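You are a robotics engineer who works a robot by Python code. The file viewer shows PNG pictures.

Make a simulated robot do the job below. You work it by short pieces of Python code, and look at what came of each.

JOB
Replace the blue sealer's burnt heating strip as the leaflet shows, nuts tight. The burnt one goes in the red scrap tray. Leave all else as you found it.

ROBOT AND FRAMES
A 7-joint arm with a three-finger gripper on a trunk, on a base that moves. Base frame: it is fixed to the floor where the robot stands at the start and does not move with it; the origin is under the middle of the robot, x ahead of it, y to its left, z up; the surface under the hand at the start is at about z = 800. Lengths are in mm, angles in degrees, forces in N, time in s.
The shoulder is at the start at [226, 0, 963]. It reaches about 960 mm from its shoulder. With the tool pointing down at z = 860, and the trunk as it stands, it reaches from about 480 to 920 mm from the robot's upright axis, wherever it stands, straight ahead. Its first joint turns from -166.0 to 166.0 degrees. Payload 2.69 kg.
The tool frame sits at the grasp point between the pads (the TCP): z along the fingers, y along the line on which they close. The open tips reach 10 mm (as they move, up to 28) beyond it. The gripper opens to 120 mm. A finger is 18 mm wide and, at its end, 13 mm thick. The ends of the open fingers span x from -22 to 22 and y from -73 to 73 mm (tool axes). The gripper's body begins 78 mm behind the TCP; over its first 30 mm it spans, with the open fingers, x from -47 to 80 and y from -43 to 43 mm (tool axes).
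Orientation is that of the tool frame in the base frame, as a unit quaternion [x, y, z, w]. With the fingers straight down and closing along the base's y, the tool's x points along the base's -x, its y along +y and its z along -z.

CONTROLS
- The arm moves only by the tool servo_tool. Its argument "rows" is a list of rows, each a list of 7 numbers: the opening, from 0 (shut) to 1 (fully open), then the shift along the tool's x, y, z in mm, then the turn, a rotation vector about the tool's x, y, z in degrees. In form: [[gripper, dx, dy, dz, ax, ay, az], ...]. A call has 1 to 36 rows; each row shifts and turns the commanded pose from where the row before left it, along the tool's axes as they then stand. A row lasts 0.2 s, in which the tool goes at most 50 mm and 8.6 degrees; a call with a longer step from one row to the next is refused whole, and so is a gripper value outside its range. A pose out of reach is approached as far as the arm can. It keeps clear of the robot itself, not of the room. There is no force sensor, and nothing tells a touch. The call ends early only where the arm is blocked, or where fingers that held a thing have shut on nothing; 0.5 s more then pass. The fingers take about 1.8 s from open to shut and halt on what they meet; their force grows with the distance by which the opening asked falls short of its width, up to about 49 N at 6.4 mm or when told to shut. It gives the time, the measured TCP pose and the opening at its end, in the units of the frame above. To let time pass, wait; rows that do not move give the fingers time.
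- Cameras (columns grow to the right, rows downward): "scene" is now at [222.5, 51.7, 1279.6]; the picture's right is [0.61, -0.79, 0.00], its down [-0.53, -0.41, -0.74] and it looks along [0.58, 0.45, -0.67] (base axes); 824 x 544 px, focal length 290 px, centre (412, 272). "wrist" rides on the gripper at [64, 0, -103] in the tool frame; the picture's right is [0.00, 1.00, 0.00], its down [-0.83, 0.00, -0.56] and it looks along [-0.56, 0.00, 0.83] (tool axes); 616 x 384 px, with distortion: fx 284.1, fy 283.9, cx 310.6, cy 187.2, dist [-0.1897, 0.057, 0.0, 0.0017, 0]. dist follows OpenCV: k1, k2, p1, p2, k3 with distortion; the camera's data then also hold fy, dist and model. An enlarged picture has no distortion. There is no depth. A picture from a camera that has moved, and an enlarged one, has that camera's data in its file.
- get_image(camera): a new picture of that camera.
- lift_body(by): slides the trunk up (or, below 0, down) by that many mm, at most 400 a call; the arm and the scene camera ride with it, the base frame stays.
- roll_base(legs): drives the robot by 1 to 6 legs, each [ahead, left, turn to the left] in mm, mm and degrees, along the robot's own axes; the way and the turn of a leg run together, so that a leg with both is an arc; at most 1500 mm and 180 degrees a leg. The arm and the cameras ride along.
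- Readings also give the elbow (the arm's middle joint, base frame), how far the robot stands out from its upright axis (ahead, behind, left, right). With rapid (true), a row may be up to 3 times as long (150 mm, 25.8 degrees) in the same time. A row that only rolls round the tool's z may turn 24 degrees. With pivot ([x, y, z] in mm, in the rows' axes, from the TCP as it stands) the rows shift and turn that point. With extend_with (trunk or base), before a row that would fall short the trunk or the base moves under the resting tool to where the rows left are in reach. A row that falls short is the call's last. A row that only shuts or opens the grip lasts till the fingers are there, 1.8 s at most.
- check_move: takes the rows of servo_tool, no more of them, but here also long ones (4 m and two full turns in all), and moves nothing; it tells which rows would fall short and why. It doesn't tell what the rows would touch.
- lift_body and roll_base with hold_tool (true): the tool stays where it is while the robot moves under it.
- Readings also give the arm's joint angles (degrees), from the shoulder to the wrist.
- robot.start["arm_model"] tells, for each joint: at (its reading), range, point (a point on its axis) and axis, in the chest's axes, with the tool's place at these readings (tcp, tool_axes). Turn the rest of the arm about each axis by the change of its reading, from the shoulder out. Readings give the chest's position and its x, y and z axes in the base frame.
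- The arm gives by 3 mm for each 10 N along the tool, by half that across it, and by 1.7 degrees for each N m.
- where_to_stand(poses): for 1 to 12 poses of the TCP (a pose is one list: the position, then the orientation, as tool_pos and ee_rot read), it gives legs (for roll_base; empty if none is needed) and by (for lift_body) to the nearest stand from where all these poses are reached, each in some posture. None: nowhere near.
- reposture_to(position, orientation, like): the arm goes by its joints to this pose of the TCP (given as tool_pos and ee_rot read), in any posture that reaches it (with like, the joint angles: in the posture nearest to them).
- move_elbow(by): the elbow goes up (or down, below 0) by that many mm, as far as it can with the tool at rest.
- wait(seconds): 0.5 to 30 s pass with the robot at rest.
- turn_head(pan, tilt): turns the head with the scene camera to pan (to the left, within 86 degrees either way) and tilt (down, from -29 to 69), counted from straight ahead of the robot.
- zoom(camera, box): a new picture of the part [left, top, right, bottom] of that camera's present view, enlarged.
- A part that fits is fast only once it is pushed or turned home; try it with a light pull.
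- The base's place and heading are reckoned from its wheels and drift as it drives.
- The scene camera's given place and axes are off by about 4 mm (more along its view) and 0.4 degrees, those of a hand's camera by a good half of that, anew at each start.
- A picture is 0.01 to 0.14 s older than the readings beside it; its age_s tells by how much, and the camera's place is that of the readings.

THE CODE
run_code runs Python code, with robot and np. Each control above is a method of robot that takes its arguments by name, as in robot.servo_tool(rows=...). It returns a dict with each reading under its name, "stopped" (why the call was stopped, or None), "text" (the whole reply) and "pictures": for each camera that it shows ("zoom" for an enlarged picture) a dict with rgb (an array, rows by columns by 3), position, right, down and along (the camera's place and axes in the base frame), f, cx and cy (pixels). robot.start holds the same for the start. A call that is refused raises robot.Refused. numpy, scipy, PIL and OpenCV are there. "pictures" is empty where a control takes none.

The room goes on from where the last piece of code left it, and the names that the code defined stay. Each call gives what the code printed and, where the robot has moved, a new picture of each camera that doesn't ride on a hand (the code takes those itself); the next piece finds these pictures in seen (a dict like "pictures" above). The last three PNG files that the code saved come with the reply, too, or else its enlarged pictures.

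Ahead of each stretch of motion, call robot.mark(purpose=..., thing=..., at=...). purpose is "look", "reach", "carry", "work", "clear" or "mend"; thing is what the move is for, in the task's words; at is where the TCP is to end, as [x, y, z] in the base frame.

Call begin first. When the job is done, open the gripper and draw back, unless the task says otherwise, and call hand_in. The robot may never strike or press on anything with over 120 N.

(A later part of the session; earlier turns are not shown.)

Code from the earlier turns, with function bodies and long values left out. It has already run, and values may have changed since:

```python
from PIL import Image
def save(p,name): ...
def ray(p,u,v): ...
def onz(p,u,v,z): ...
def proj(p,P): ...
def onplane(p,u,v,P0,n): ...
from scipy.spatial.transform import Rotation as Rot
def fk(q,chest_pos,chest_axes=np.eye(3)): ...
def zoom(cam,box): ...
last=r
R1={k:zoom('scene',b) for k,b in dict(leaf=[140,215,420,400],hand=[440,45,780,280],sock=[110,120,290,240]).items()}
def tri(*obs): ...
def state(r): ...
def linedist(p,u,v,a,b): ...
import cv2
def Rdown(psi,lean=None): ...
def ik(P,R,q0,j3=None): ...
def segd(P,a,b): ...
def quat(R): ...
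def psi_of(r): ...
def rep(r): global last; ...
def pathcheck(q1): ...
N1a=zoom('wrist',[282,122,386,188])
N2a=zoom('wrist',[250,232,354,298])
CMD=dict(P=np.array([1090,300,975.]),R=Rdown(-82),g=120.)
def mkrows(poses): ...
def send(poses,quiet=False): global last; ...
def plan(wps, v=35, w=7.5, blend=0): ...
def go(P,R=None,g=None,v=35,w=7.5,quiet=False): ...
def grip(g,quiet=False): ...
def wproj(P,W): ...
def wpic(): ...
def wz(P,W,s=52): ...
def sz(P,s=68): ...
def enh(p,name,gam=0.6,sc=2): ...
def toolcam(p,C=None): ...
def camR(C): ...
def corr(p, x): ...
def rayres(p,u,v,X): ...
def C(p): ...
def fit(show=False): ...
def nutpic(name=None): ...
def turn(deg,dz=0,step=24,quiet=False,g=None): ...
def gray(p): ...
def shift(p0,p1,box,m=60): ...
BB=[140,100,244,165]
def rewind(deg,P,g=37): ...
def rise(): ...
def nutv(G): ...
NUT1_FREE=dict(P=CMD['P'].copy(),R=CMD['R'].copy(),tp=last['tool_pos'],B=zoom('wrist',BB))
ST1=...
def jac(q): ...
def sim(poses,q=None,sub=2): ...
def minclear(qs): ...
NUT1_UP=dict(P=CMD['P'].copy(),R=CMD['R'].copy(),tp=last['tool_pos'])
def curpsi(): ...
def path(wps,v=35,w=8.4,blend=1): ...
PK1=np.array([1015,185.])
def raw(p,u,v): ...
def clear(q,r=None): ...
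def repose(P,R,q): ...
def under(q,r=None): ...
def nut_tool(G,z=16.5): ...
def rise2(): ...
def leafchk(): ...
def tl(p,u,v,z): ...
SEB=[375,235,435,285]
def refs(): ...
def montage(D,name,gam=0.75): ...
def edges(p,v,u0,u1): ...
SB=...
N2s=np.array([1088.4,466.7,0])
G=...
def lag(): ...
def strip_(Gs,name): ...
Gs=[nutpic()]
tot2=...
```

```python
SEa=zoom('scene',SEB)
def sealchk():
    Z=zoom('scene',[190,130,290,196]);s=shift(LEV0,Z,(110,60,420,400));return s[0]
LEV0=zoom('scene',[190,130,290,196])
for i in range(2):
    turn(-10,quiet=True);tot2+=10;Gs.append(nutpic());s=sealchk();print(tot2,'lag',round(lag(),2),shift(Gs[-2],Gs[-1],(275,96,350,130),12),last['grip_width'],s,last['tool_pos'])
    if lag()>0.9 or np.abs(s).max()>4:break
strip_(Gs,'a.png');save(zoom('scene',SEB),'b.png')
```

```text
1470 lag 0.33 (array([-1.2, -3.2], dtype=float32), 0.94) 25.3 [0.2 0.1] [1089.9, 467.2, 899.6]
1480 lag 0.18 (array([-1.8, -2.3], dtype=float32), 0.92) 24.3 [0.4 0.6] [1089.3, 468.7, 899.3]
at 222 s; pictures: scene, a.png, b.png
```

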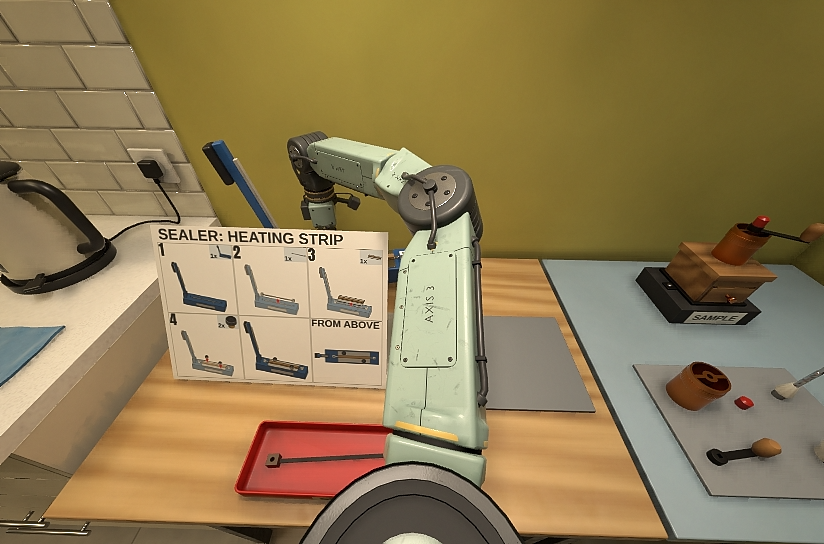

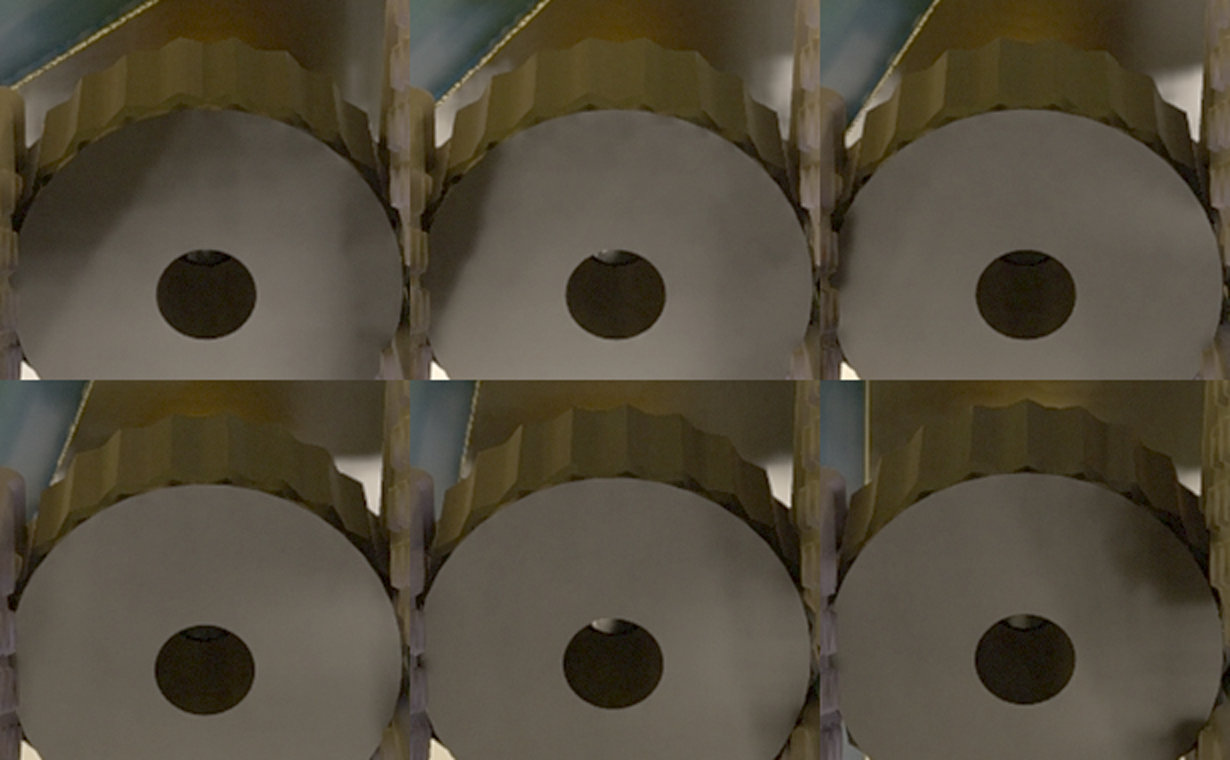

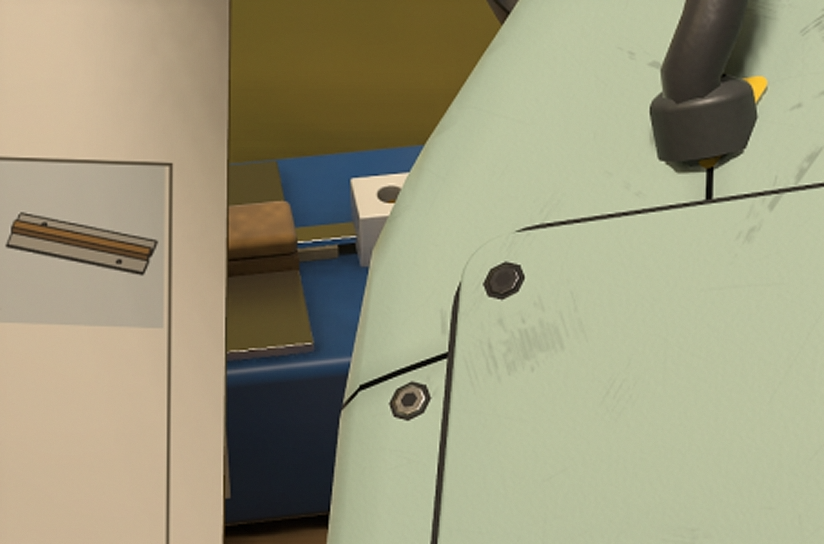

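```python
for i in range(2):
    turn(-10,quiet=True);tot2+=10;Gs.append(nutpic());s=sealchk();print(tot2,'lag',round(lag(),2),shift(Gs[-2],Gs[-1],(275,90,350,124),14),last['grip_width'],s,last['tool_pos'],nutv(Gs[-1]))
    if lag()>1.5 or np.abs(s).max()>4:break
strip_(Gs,'a.png')
```

```text
1490 lag 0.43 (array([-9.7,  5.4], dtype=float32), 0.57) 24.3 [-0.2  0.9] [1089.4, 468.3, 899.3] (np.float64(313.5), np.float64(211.3))
1500 lag 0.38 (array([10.2, -3.8], dtype=float32), 0.78) 24.3 [0.6 0.5] [1089.5, 468.7, 899.3] (np.float64(314.5), np.float64(209.3))
at 224 s; pictures: scene, a.png
```

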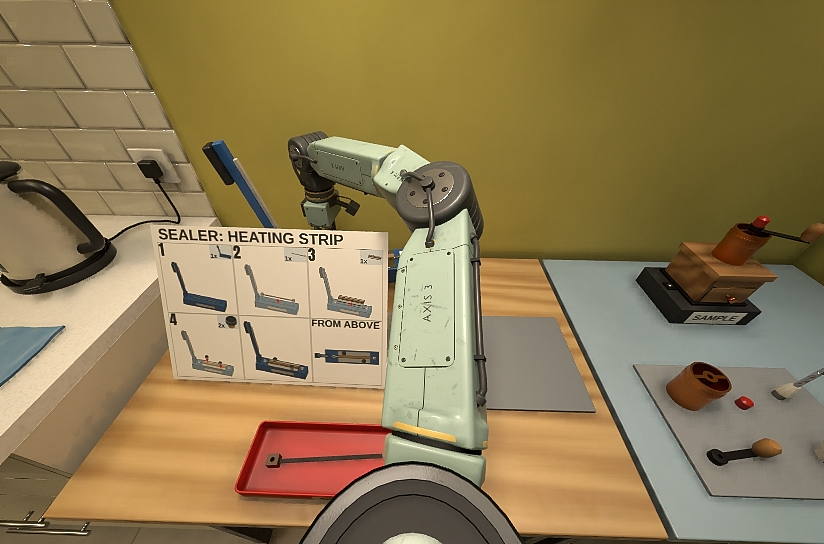

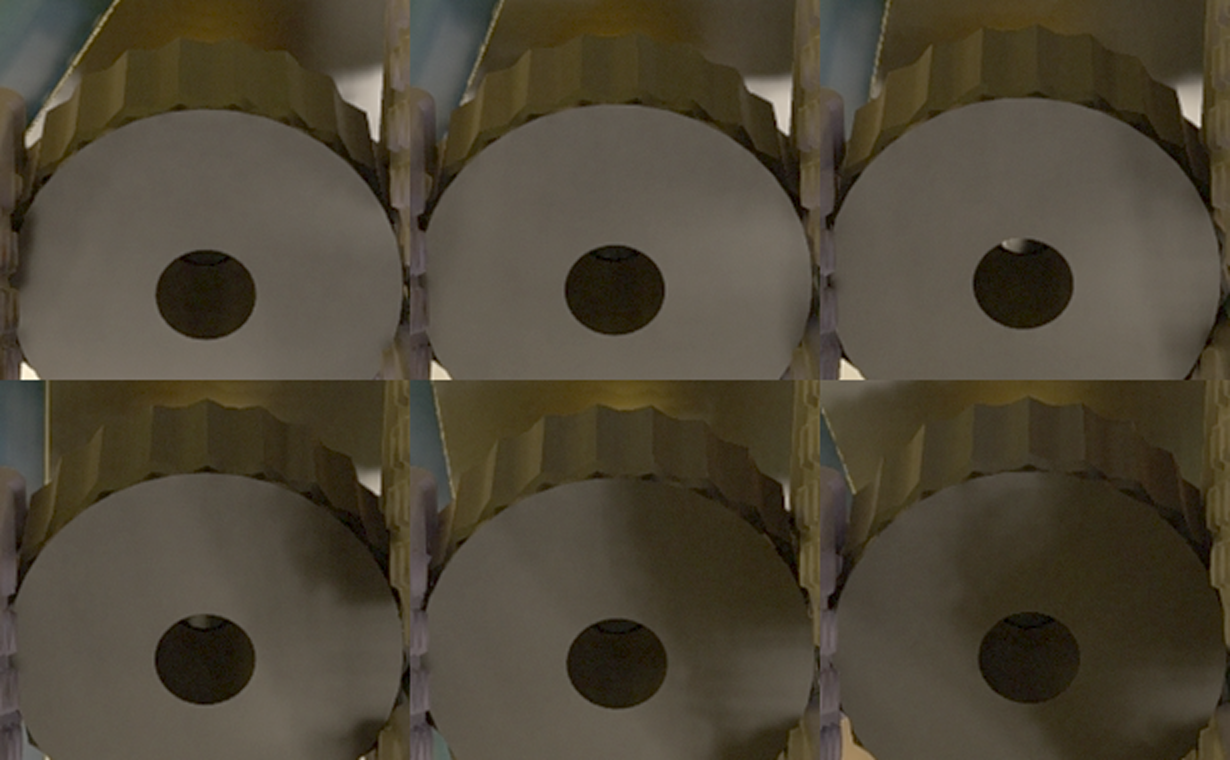

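```python
robot.mark(purpose='clear',thing='far nut',at=[1088,450,960])
grip(38,True);GT2=nutpic('a.png')
send(path([(CMD['P']+[0,0,30],None,None,20),(CMD['P']+[0,-15,62],None,None,30)]))
P=np.array([PK1[0],PK1[1],895.]);Rp=Rdown(203)
qv,e=ik(P,Rp,np.array([55,105,-92,90,-70,80,-164.]),-93);pc=pathcheck(qv);print(qv,e,pc)
q0=np.array(last['joint angles']);ts=np.array([fk(q0+(qv-q0)*s,np.array(last['chest position']),last['chest axes'])[1] for s in np.linspace(0,1,9)]);print(ts)
if min(pc[0].values())>35 and ts[ts[:,1]>230,2].min()>910:
    robot.mark(purpose='reach',thing='near nut',at=[1015,185,843])
    repose(P,Rp,qv)
    send(path([([PK1[0],PK1[1],855],None,None,20),([PK1[0],PK1[1],843],None,None,10)]))
    G=nutpic('b.png');print(nutv(G),nut_tool(G),G['position'])
```

```text
t 225.7 pos [1089.4, 451.6, 961.0] psi -98.2 tilt [0.09, 0.08] grip 37.5 q [13.2, 114.4, -103.4, 60.9, -62.4, 90.8, 143.5] chest [383.3, 256.1, 1033.5] {'up': 126, 'fore': 78, 'hand': 105, 'cam': 122, 'wall': 88, 'lever': 76}  
   meas-cmd [ 1.  -0.1 -0.5] [0.08, -0.09, -0.19]
[  55.6  108.2  -93.    93.4  -72.    86.1 -166. ] 4.52388456235058e-06 ({'up': 126, 'fore': 71, 'hand': 83, 'cam': 48, 'wall': 55, 'lever': 76}, 1090, 895)
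[[1089.4  450.8  961.7]
 [1089.1  412.9  949.7]
 [1085.8  375.9  938.8]
 [1079.8  340.1  928.9]
 [1071.1  305.7  920.1]
 [1060.1  272.8  912.4]
 [1046.9  241.7  905.6]
 [1031.8  212.3  899.9]
 [1015.   185.   895. ]]
at 226 s; pictures: scene, a.png
```

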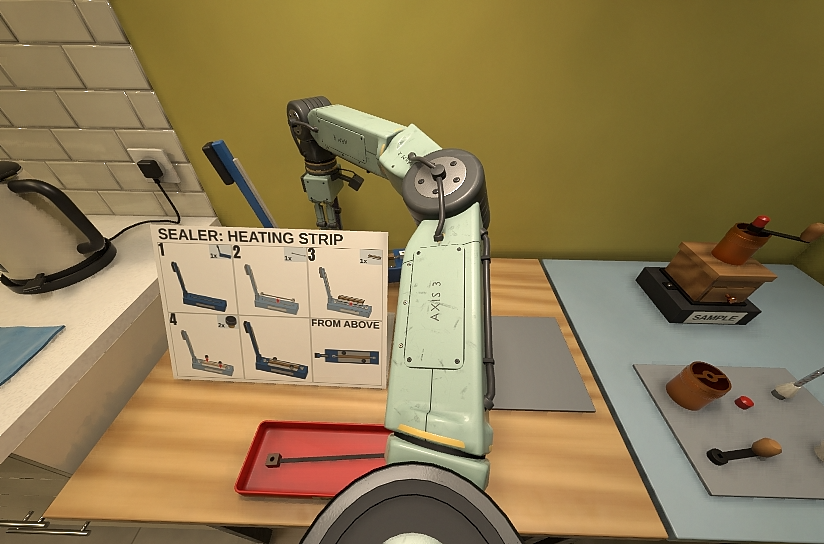

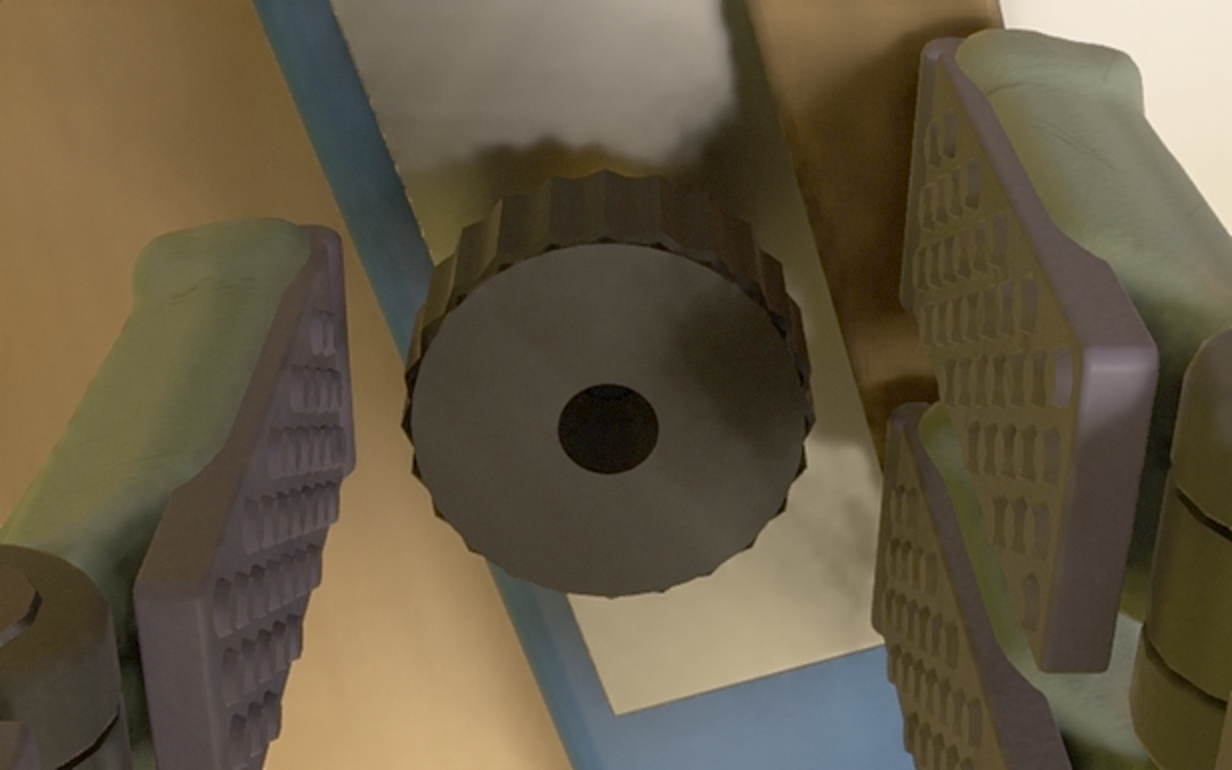

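```python
P=np.array([PK1[0]+3,PK1[1],915.])
qv,e=ik(P,Rp,np.array([55,105,-92,90,-70,80,-164.]),-91);pc=pathcheck(qv);print(qv,e,pc)
robot.mark(purpose='reach',thing='near nut',at=[1015,185,843])
repose(P,Rp,qv)
send(path([([PK1[0],PK1[1],855],None,None,22),([PK1[0],PK1[1],843],None,None,10)]))
G=nutpic('b.png');print(nutv(G),nut_tool(G),G['position'])
```

```text
[  55.2  108.7  -91.    91.8  -71.3   88.5 -166.5] 7.4734492570306666e-06 ({'up': 126, 'fore': 73, 'hand': 84, 'cam': 46, 'wall': 56, 'lever': 76}, 1089, 915)
t 232.1 pos [1016.9, 186.3, 915.3] psi -157.0 tilt [-0.18, 0.31] grip 37.5 q [55.2, 107.2, -89.8, 91.7, -72.5, 89.7, -166.2] chest [383.4, 256.0, 1035.4] {'up': 290, 'fore': 127, 'hand': 96, 'cam': 117, 'wall': 159, 'lever': 328}  
t 233.4 pos [1014.3, 186.3, 844.4] psi -157.0 tilt [-0.18, 0.31] grip 37.5 q [55.4, 102.1, -94.9, 94.7, -78.0, 84.2, -164.3] chest [383.5, 256.0, 1035.4] {'up': 284, 'fore': 103, 'hand': 95, 'cam': 130, 'wall': 161, 'lever': 325}  
   meas-cmd [-0.7  1.3  1.4] [0.31, 0.18, -0.04]
(np.float64(309.5), np.float64(213.3)) [ 0.6  0.2 16.5] [955.2 159.5 946.6]
at 233 s; pictures: scene, b.png
```

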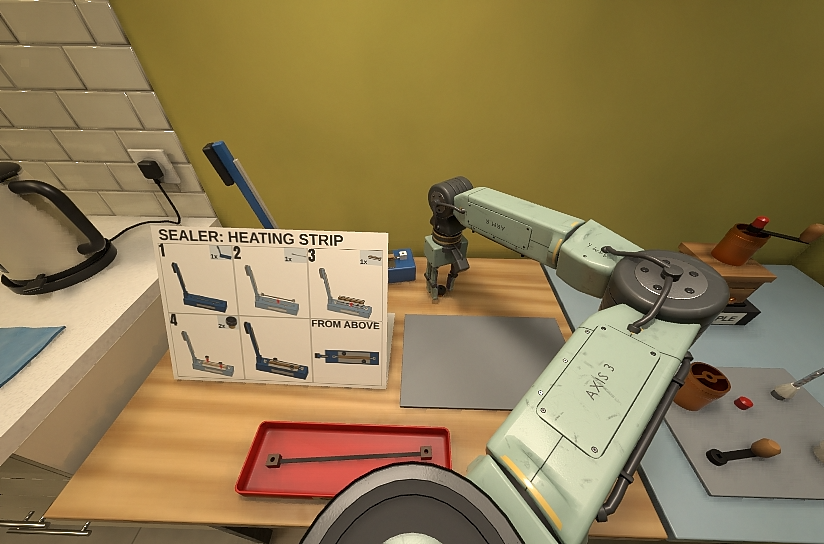

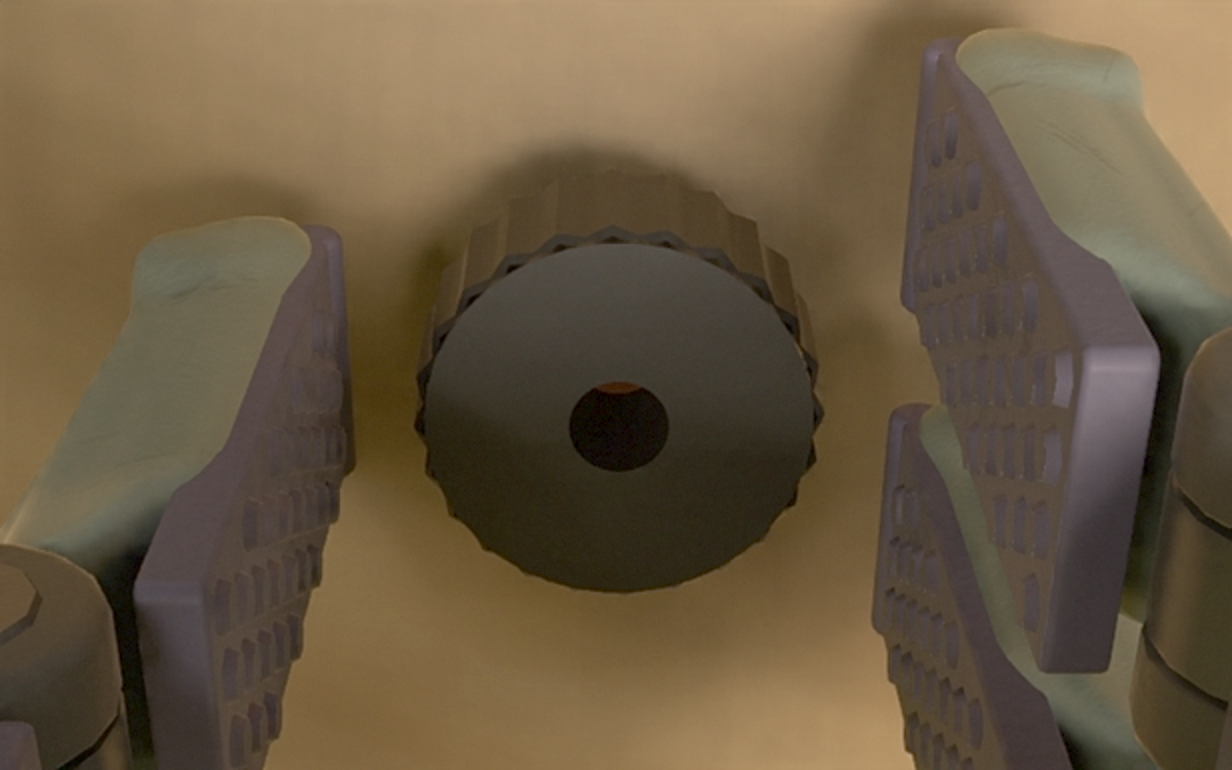

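```python
Pq=CMD['P']+[0,0,-0.8]
send([(Pq,Rp,32),(Pq,Rp,17)],True)
robot.mark(purpose='carry',thing='near nut',at=[1064.5,340.7,904])
U=NUT1_UP['P'].copy();print(U)
po=path([(CMD['P']+[4,0,50],None,None,24),([1042,225,940],207,None,35),(U+[-2,-20,4],214,None,40),(U,214,None,12)])
qs=sim(po);print(len(po),qs[-1],minclear(qs));c=robot.check_move(rows=mkrows(po))['text'];print(c)
if min(minclear(qs).values())>22 and 'every row' in c:
    send(po);Z1=zoom('wrist',SB);enh(Z1,'a.png');G=nutpic();print(nutv(G),Z1['position'],ST1['position'])
    PR=zoom('wrist',[160,75,264,140]);save(PR,'b.png');save(NUT1_FREE['B'],'c.png')
```

```text
[1064.4  340.7  942.1]
10 [  32.5  108.1  -90.6   78.   -72.1   93.1 -167.7] {'up': 198, 'fore': 76, 'hand': 77, 'cam': 55, 'wall': 113, 'lever': 176}
every row is in reach
t 237.4 pos [1064.0, 342.2, 941.1] psi -146.2 tilt [0.18, -0.19] grip 25.3 q [32.3, 108.2, -90.6, 78.1, -72.3, 93.2, -167.4] chest [382.9, 255.7, 1034.0] {'up': 198, 'fore': 74, 'hand': 83, 'cam': 55, 'wall': 113, 'lever': 175}  
   meas-cmd [-0.4  1.5 -1. ] [-0.19, -0.18, -0.17]
(np.float64(313.5), np.float64(218.3)) [1009.4  306.8 1044.4] [1011.   304.4 1045.5]
at 237 s; pictures: scene, a.png, b.png, c.png
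```

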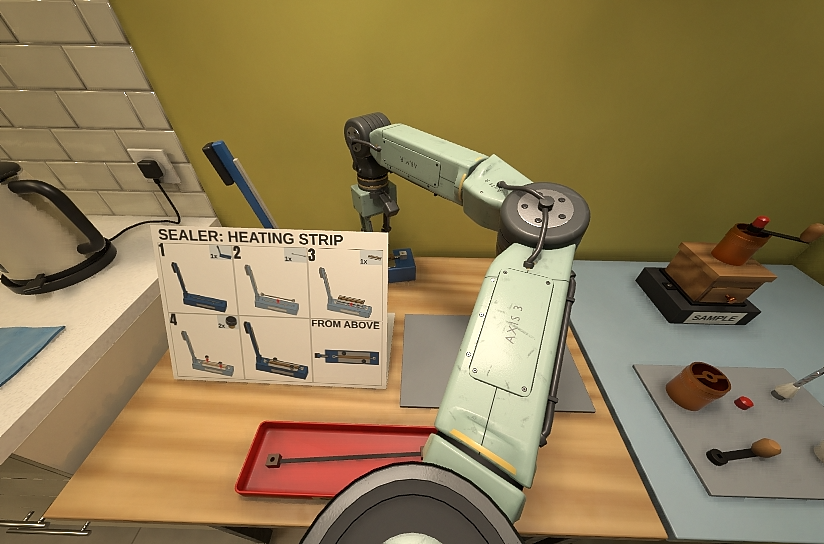

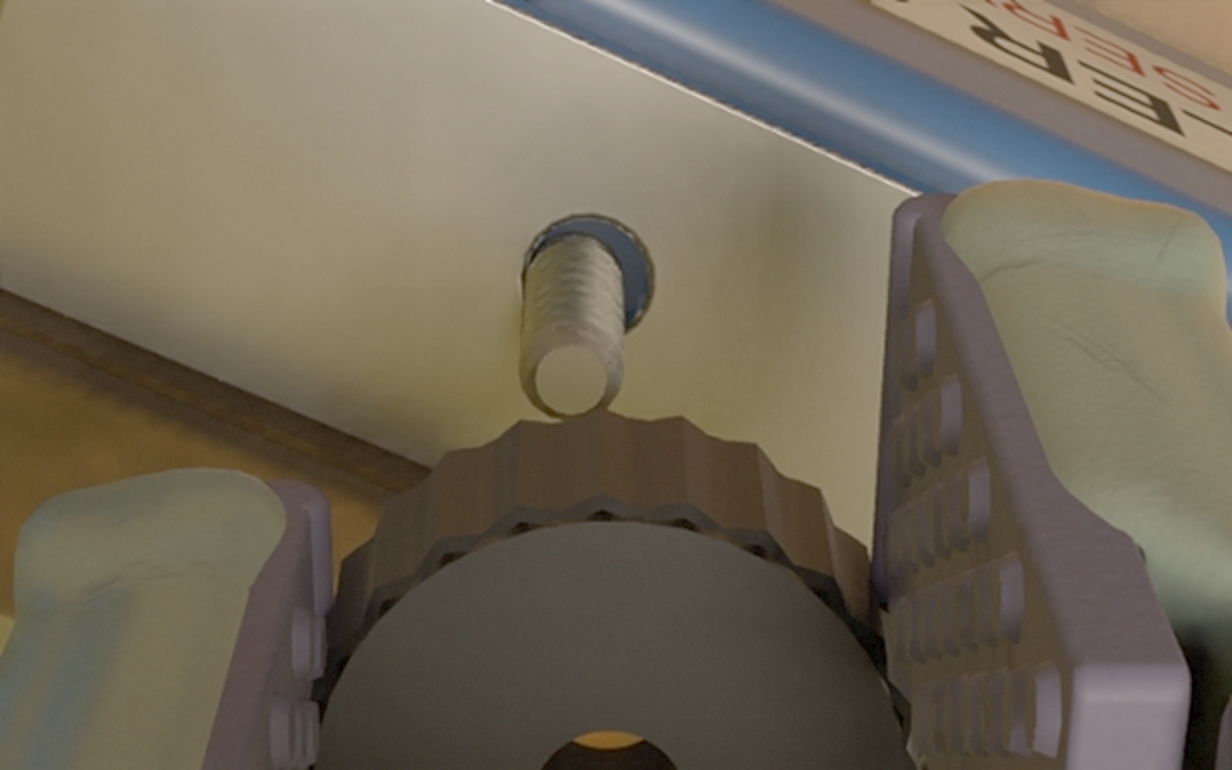

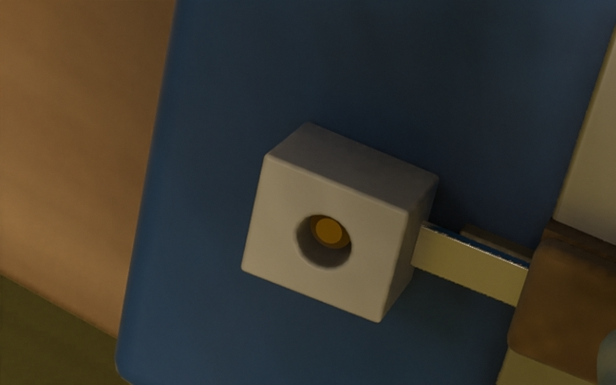

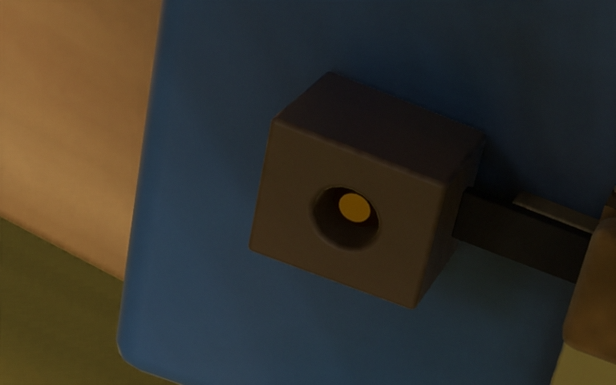

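```python
Rp=CMD['R']
with np.printoptions(precision=2):
    s_now=tl(Z1,571/2,380/2,69.5);p_up=tl(PR,329,231,74);p_ref=tl(NUT1_FREE['B'],354.5,207.5,906.7-867.5);print(s_now,p_up,p_ref,p_up-p_ref,tl(ST1,321.5,198.5,70.3))
dd=0.5*((s_now-[-1.3,0.7,0])+(p_up-p_ref));print(dd)
U1=CMD['P']+Rp@np.array([dd[0],dd[1],0])*0.8;U1[2]=917.5
go(U1,v=10)
PR2=zoom('wrist',BB);save(PR2,'a.png');print(PR2['position'])
```

```text
[-1.11 -1.24 69.5 ] [  2.93 -67.21  74.  ] [  2.65 -65.79  39.2 ] [ 0.28 -1.42 34.8 ] [-0.65 -0.04 70.3 ]
[ 0.2 -1.7 52.1]
t 238.5 pos [1064.5, 340.3, 916.8] psi -146.2 tilt [0.29, -0.15] grip 25.3 q [32.8, 106.4, -91.8, 79.5, -73.8, 91.3, -166.9] chest [382.7, 255.6, 1034.1] {'up': 197, 'fore': 60, 'hand': 83, 'cam': 56, 'wall': 113, 'lever': 175}  
   meas-cmd [-0.5  0.8 -0.7] [-0.15, -0.29, -0.17]
[1009.3  304.2 1020.8]
at 238 s; pictures: scene, a.png
```

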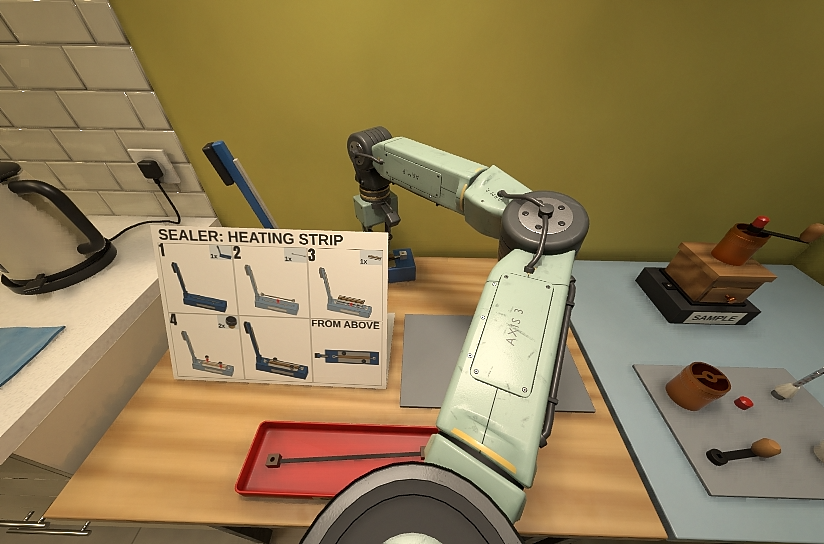

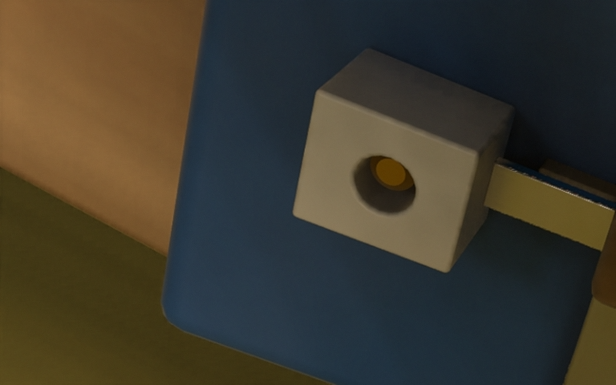

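```python
with np.printoptions(precision=2):
    p_now=tl(PR2,390.5,171.5,49.6);d2=p_now-p_ref;print(p_now,d2)
if np.linalg.norm(d2[:2])<2:
    U1=U1+Rp@np.array([d2[0],d2[1],0])*0.7;print(U1)
    send([(np.r_[U1[:2],z],Rp,17) for z in (917,915,913,911)])
    PR3=zoom('wrist',BB);s,sc=shift(PR2,PR3,(345,140,425,220));print(s,sc,PR3['position'])
    with np.printoptions(precision=2):
        for z in (43,45,47): print(tl(PR3,390.5+s[0],171.5+s[1],z))
    G=nutpic('a.png');print(nutv(G))
```

```text
[  2.6  -65.38  49.6 ] [-0.05  0.41 10.4 ]
[1064.8  339.7  917.5]
t 239.6 pos [1063.1, 340.1, 910.9] psi -146.2 tilt [0.29, -0.15] grip 25.3 q [33.0, 106.0, -92.1, 80.2, -74.2, 90.7, -166.6] chest [382.8, 255.6, 1034.0] {'up': 197, 'fore': 56, 'hand': 82, 'cam': 56, 'wall': 114, 'lever': 174}  
   meas-cmd [-1.7  0.4 -0.1] [-0.15, -0.29, -0.17]
[-21.9  28. ] 0.99 [1008.7  304.2 1014.6]
[  1.99 -65.73  43.  ]
[  1.15 -66.6   45.  ]
[  0.31 -67.48  47.  ]
(np.float64(313.5), np.float64(217.3))
at 240 s; pictures: scene, a.png
```

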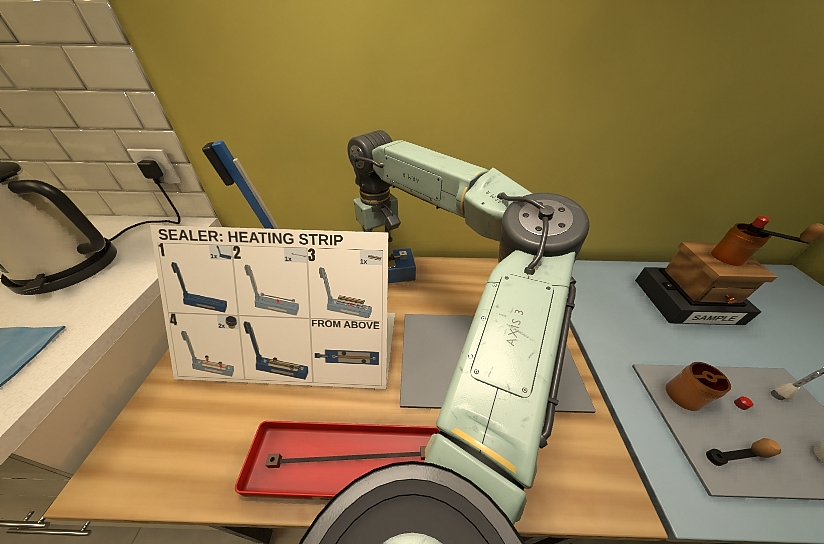

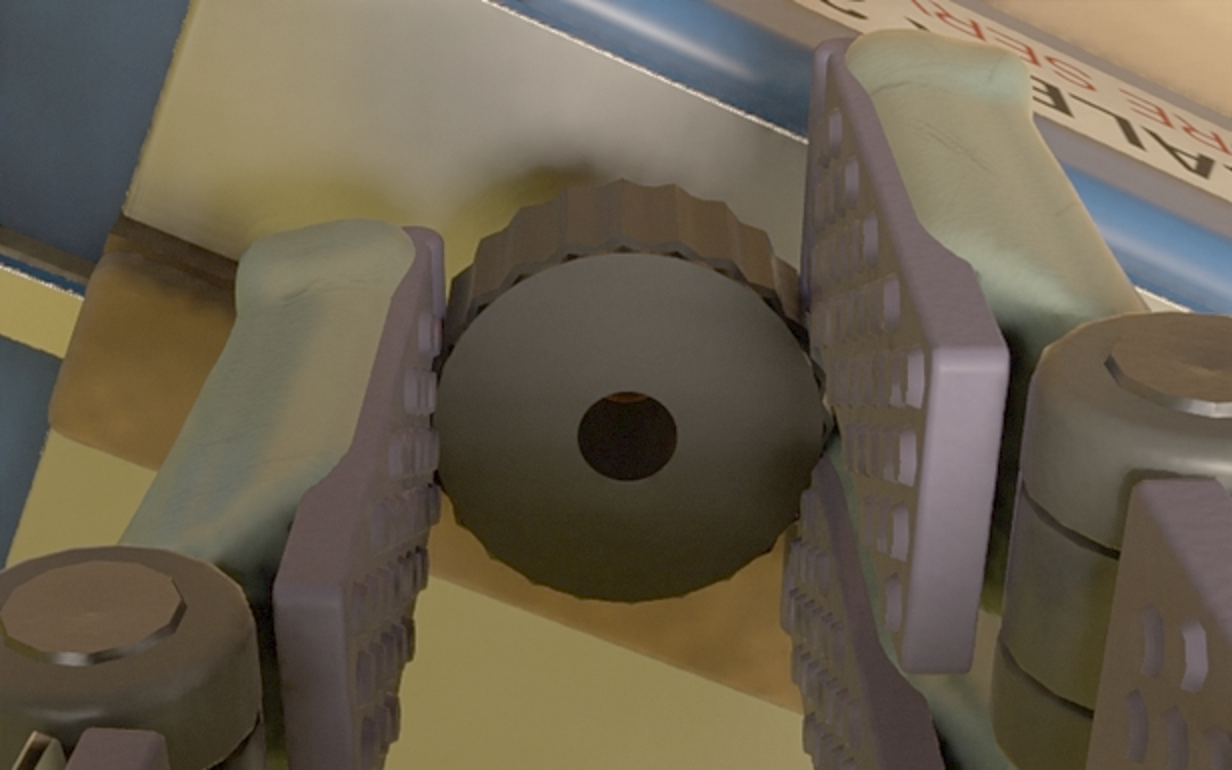

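```python
robot.mark(purpose='work',thing='near nut (screw tight)',at=[1064.7,340.3,899.5])
N1s=np.array([1064.7,340.3,0])
go(N1s+[0,0,901.5],v=3.5);print(wpic()['position'])
turn(-336,dz=-1.0);tot1=336
G=nutpic();print(nutv(G),G['position'])
for k in (1,2,3):
    rewind(336,N1s+[0,0,903.8-0.95*k])
    grip(17,True);Ga=nutpic();turn(-336,dz=-1.4);tot1+=336
    G=nutpic('abc'[k-1]+'.png');print(tot1,nutv(Ga),nutv(G),G['position'],lag())
    if abs(nutv(G)[1]-217)>12: break
```

```text
t 240.4 pos [1066.0, 338.2, 905.0] psi -146.3 tilt [0.07, -0.22] grip 25.3 q [32.9, 105.4, -92.5, 80.1, -74.6, 90.3, -166.6] chest [382.5, 255.4, 1034.2] {'up': 196, 'fore': 52, 'hand': 84, 'cam': 59, 'wall': 113, 'lever': 174}  
   meas-cmd [ 1.3 -2.1  3.5] [-0.22, -0.07, -0.28]
[1010.3  303.9 1009.4]
t 243.6 pos [1064.8, 340.4, 903.1] psi -121.8 tilt [0.21, -0.14] grip 25.3 q [31.9, 112.3, -101.2, 79.9, -66.3, 83.7, 166.6] chest [383.3, 256.0, 1033.1] {'up': 203, 'fore': 59, 'hand': 85, 'cam': 81, 'wall': 111, 'lever': 173}  
   meas-cmd [0.1 0.1 2.6] [-0.14, -0.21, 0.15]
(np.float64(314.0), np.float64(215.3)) [1029.7  284.8 1007.3]
t 247.6 pos [1064.3, 342.8, 902.7] psi -146.0 tilt [-0.03, 0.11] grip 37.0 q [32.6, 97.5, -83.1, 80.0, -83.7, 97.9, -165.2] chest [383.7, 256.2, 1033.0] {'up': 181, 'fore': 42, 'hand': 85, 'cam': 60, 'wall': 111, 'lever': 172}  
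   meas-cmd [-0.4  2.5 -0.1] [0.11, 0.03, -0.03]
t 252.0 pos [1065.2, 340.6, 901.2] psi -122.3 tilt [0.11, -0.2] grip 25.2 q [31.9, 111.8, -100.9, 79.9, -66.7, 83.9, 167.2] chest [382.9, 255.5, 1034.7] {'up': 203, 'fore': 58, 'hand': 85, 'cam': 80, 'wall': 111, 'lever': 173}  
   meas-cmd [ 0.5  0.3 -0.2] [-0.2, -0.11, -0.26]
672 (np.float64(314.0), np.float64(216.3)) (np.float64(314.0), np.float64(214.3)) [1030.6  286.  1005.2] -0.25796385413086587
t 256.0 pos [1064.9, 339.3, 900.8] psi -145.9 tilt [-0.29, 0.15] grip 36.7 q [32.6, 97.3, -83.2, 80.0, -83.7, 98.0, -165.5] chest [383.0, 255.7, 1034.7] {'up': 182, 'fore': 42, 'hand': 84, 'cam': 60, 'wall': 113, 'lever': 173}  
   meas-cmd [ 0.2 -1.  -1.1] [0.15, 0.29, 0.08]
t 260.3 pos [1065.3, 339.2, 900.2] psi -122.1 tilt [0.27, -0.25] grip 25.2 q [32.0, 111.4, -100.3, 80.0, -67.3, 84.3, 167.3] chest [382.7, 255.8, 1032.2] {'up': 201, 'fore': 55, 'hand': 84, 'cam': 80, 'wall': 112, 'lever': 172}  
   meas-cmd [ 0.6 -1.1 -0.3] [-0.25, -0.27, -0.1]
1008 (np.float64(312.0), np.float64(221.3)) (np.float64(313.0), np.float64(216.3)) [1030.5  285.6 1004.5] -0.1022763709919312
t 264.3 pos [1064.4, 340.0, 900.7] psi -146.1 tilt [-0.25, 0.04] grip 36.9 q [32.4, 97.2, -83.1, 79.8, -83.9, 98.1, -165.3] chest [382.7, 256.0, 1032.3] {'up': 180, 'fore': 40, 'hand': 85, 'cam': 61, 'wall': 112, 'lever': 172}  
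   meas-cmd [-0.3 -0.3 -0.2] [0.04, 0.25, -0.06]
t 268.9 pos [1065.3, 340.6, 899.9] psi -122.3 tilt [0.31, -0.09] grip 25.3 q [32.3, 111.1, -99.9, 80.3, -67.7, 84.1, 167.7] chest [382.9, 256.0, 1032.6] {'up': 202, 'fore': 55, 'hand': 84, 'cam': 80, 'wall': 111, 'lever': 172}  
   meas-cmd [0.6 0.3 0.4] [-0.09, -0.31, -0.26]
1344 (np.float64(312.0), np.float64(215.3)) (np.float64(313.0), np.float64(211.3)) [1031.5  286.  1003.9] -0.25796351040941473
at 269 s; pictures: scene, a.png, b.png, c.png
```

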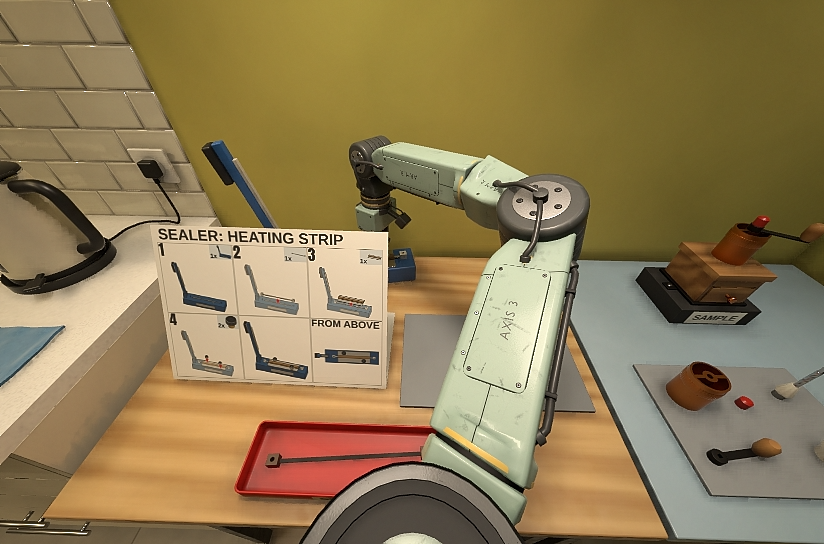

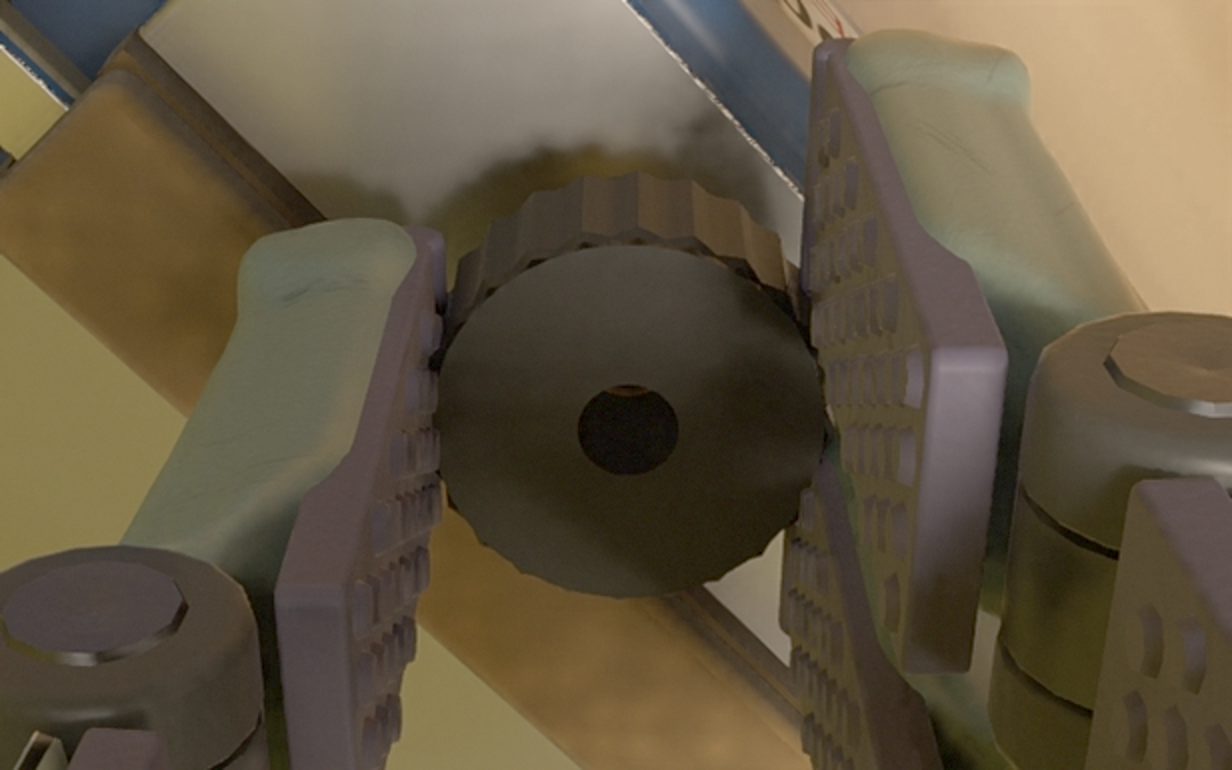

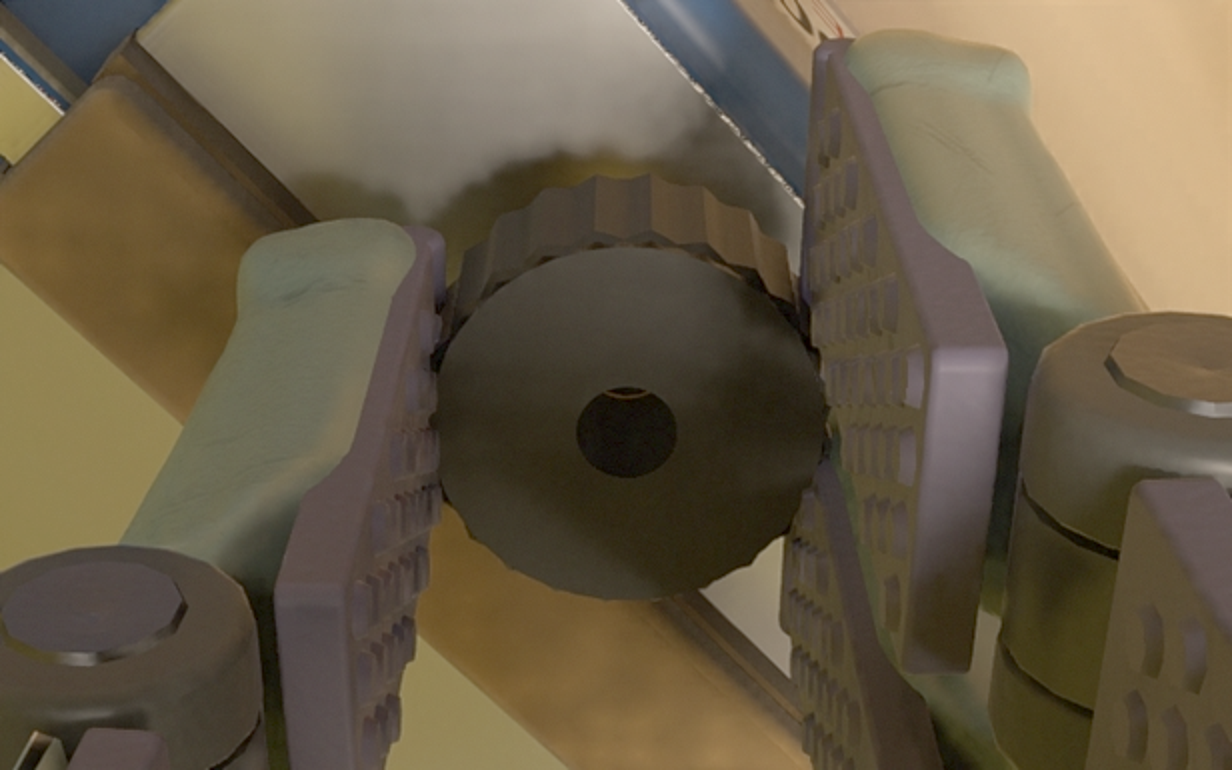

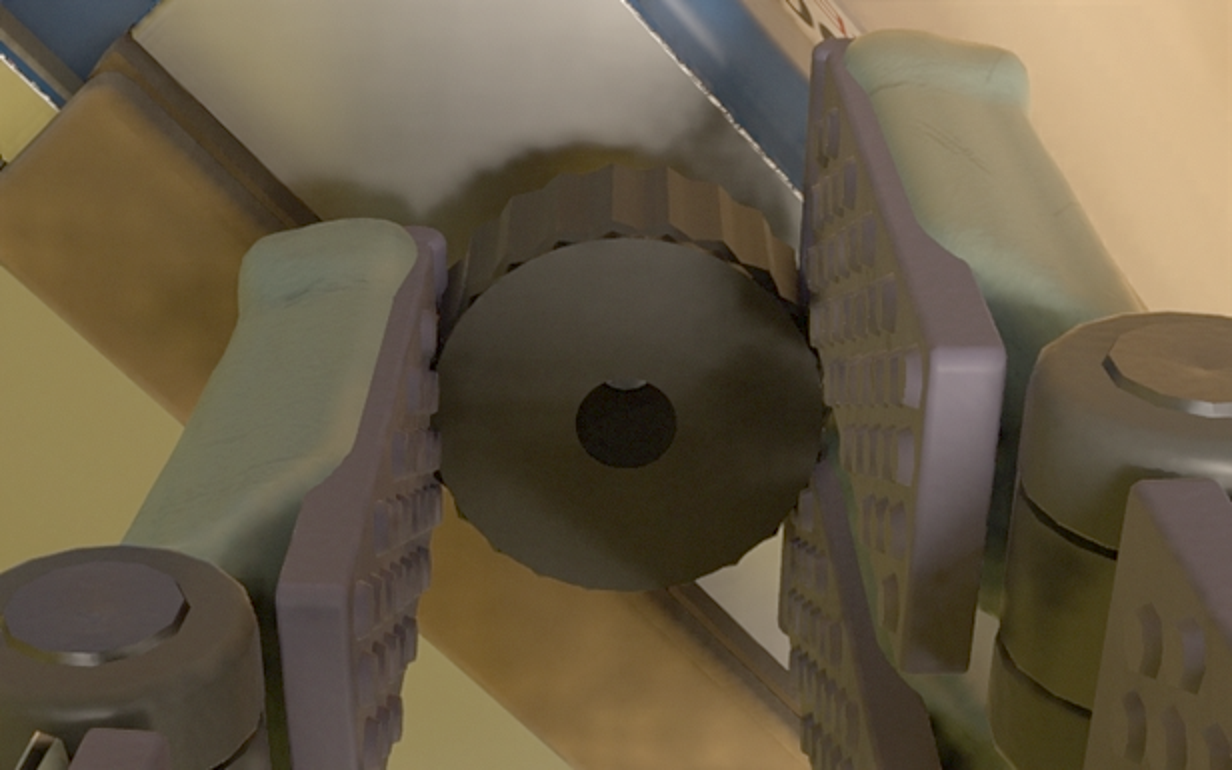

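```python
rewind(216,N1s+[0,0,899.5]);SEa=zoom('scene',SEB)
grip(0,True);Gs=[nutpic()]
P0,R0=CMD['P'].copy(),CMD['R']
send([(P0+[0,0,-0.4*a/130],Rot.from_rotvec([0,0,-np.radians(a)]).as_matrix()@R0,0) for a in (24,48,72,92,108,120,130)]);tot1+=130;Gs.append(nutpic());print(tot1,lag())
for i in range(3):
    turn(-10,quiet=True);tot1+=10;Gs.append(nutpic());s=shift(SEa,zoom('scene',SEB),(440,300,540,500),30)[0];print(tot1,'lag',round(lag(),2),last['grip_width'],s,nutv(Gs[-1]))
    if lag()>1.5 or np.abs(s).max()>8:break
strip_(Gs,'a.png')
```

```text
t 271.6 pos [1064.8, 340.8, 899.5] psi 94.3 tilt [0.08, 0.08] grip 36.9 q [32.8, 99.8, -86.4, 80.1, -80.9, 95.1, -46.1] chest [382.7, 255.9, 1032.4] {'up': 186, 'fore': 42, 'hand': 84, 'cam': 104, 'wall': 112, 'lever': 138}  
   meas-cmd [0.1 0.5 0. ] [0.08, -0.08, 0.3]
t 274.3 pos [1066.2, 340.2, 897.8] psi -35.0 tilt [0.29, -0.21] grip 24.9 q [32.8, 105.2, -92.8, 80.2, -74.9, 89.7, 82.4] chest [383.0, 256.1, 1032.6] {'up': 194, 'fore': 48, 'hand': 84, 'cam': 164, 'wall': 86, 'lever': 171}  
   meas-cmd [ 1.5 -0.1 -1.3] [-0.22, -0.29, 0.98]
1474 0.9776056204589315
1484 lag 0.97 24.9 [0.5 0.1] (np.float64(313.5), np.float64(209.3))
1494 lag 1.23 24.9 [0.3 0.1] (np.float64(313.5), np.float64(212.3))
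1504 lag 0.81 24.9 [0.7 0.2] (np.float64(314.5), np.float64(207.3))
at 276 s; pictures: scene, a.png
```

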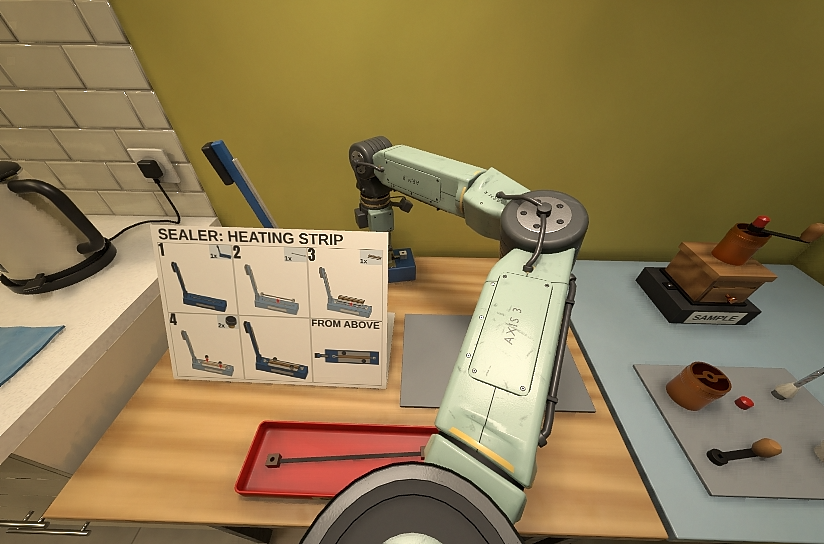

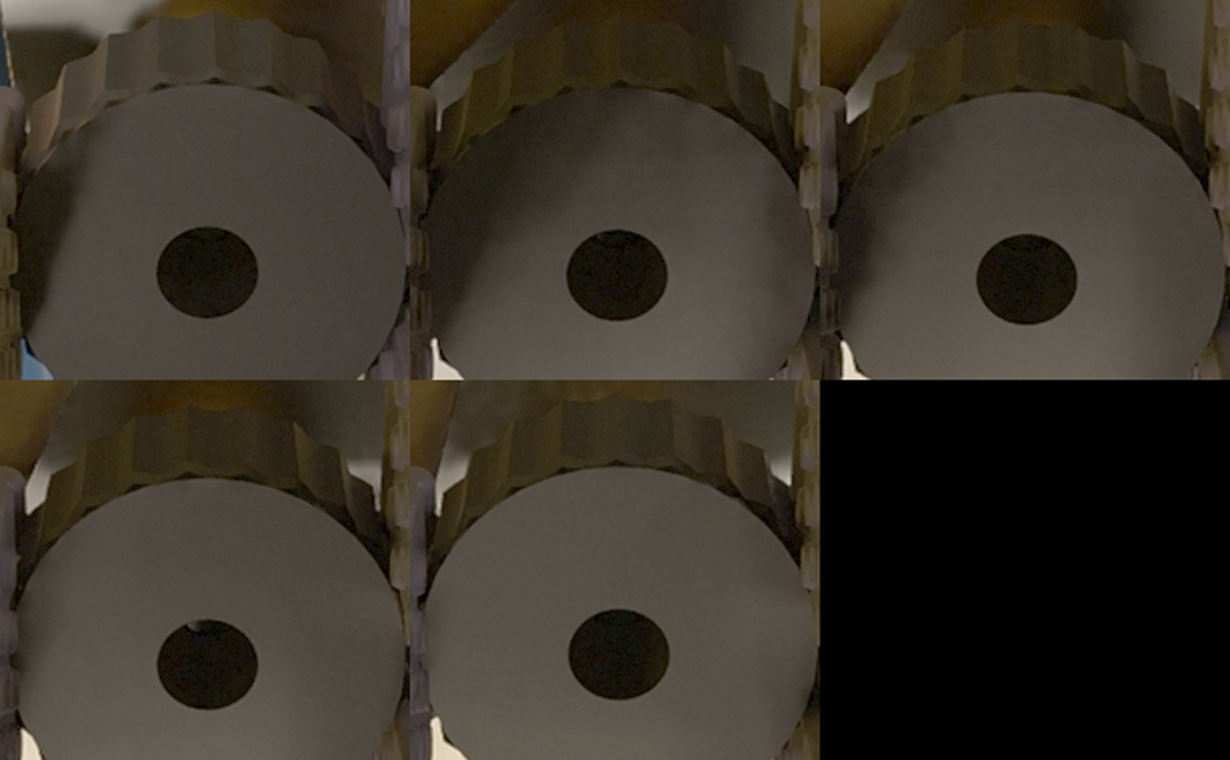

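```python
robot.mark(purpose='clear',thing='blue sealer',at=[980,100,1010])
grip(38,True);GT1=nutpic()
send(path([(CMD['P']+[0,0,30],None,42,20),([1090,285,980],-82,110,30)]))
W=wpic();enh(W,'a.png',0.8);F1=wz([1064.7,340.3,883],W,52);F2=wz([1088,466.6,883],W,52)
Image.fromarray(np.vstack([np.hstack([F1['rgb'],F2['rgb']]),np.hstack([N1a['rgb'],N2a['rgb']])])).save('b.png')
SF=zoom('scene',[375,240,435,290]);Image.fromarray(np.hstack([SF['rgb'][:,150:650],R1['seal']['rgb'][:,150:650]])).save('c.png')
leafchk()
```

```text
t 278.5 pos [1090.0, 284.6, 979.6] psi -82.0 tilt [-0.11, 0.4] grip 109.5 q [33.8, 112.4, -93.2, 68.7, -67.7, 95.0, 117.6] chest [382.7, 255.9, 1032.6] {'up': 214, 'fore': 121, 'hand': 112, 'cam': 163, 'wall': 87, 'lever': 239}  
   meas-cmd [ 0.  -0.4 -0.4] [0.4, 0.11, 0.03]
leaflet [-1.  -2.5] counter [-0.6 -1.3]
at 279 s; pictures: scene, a.png, b.png, c.png
```

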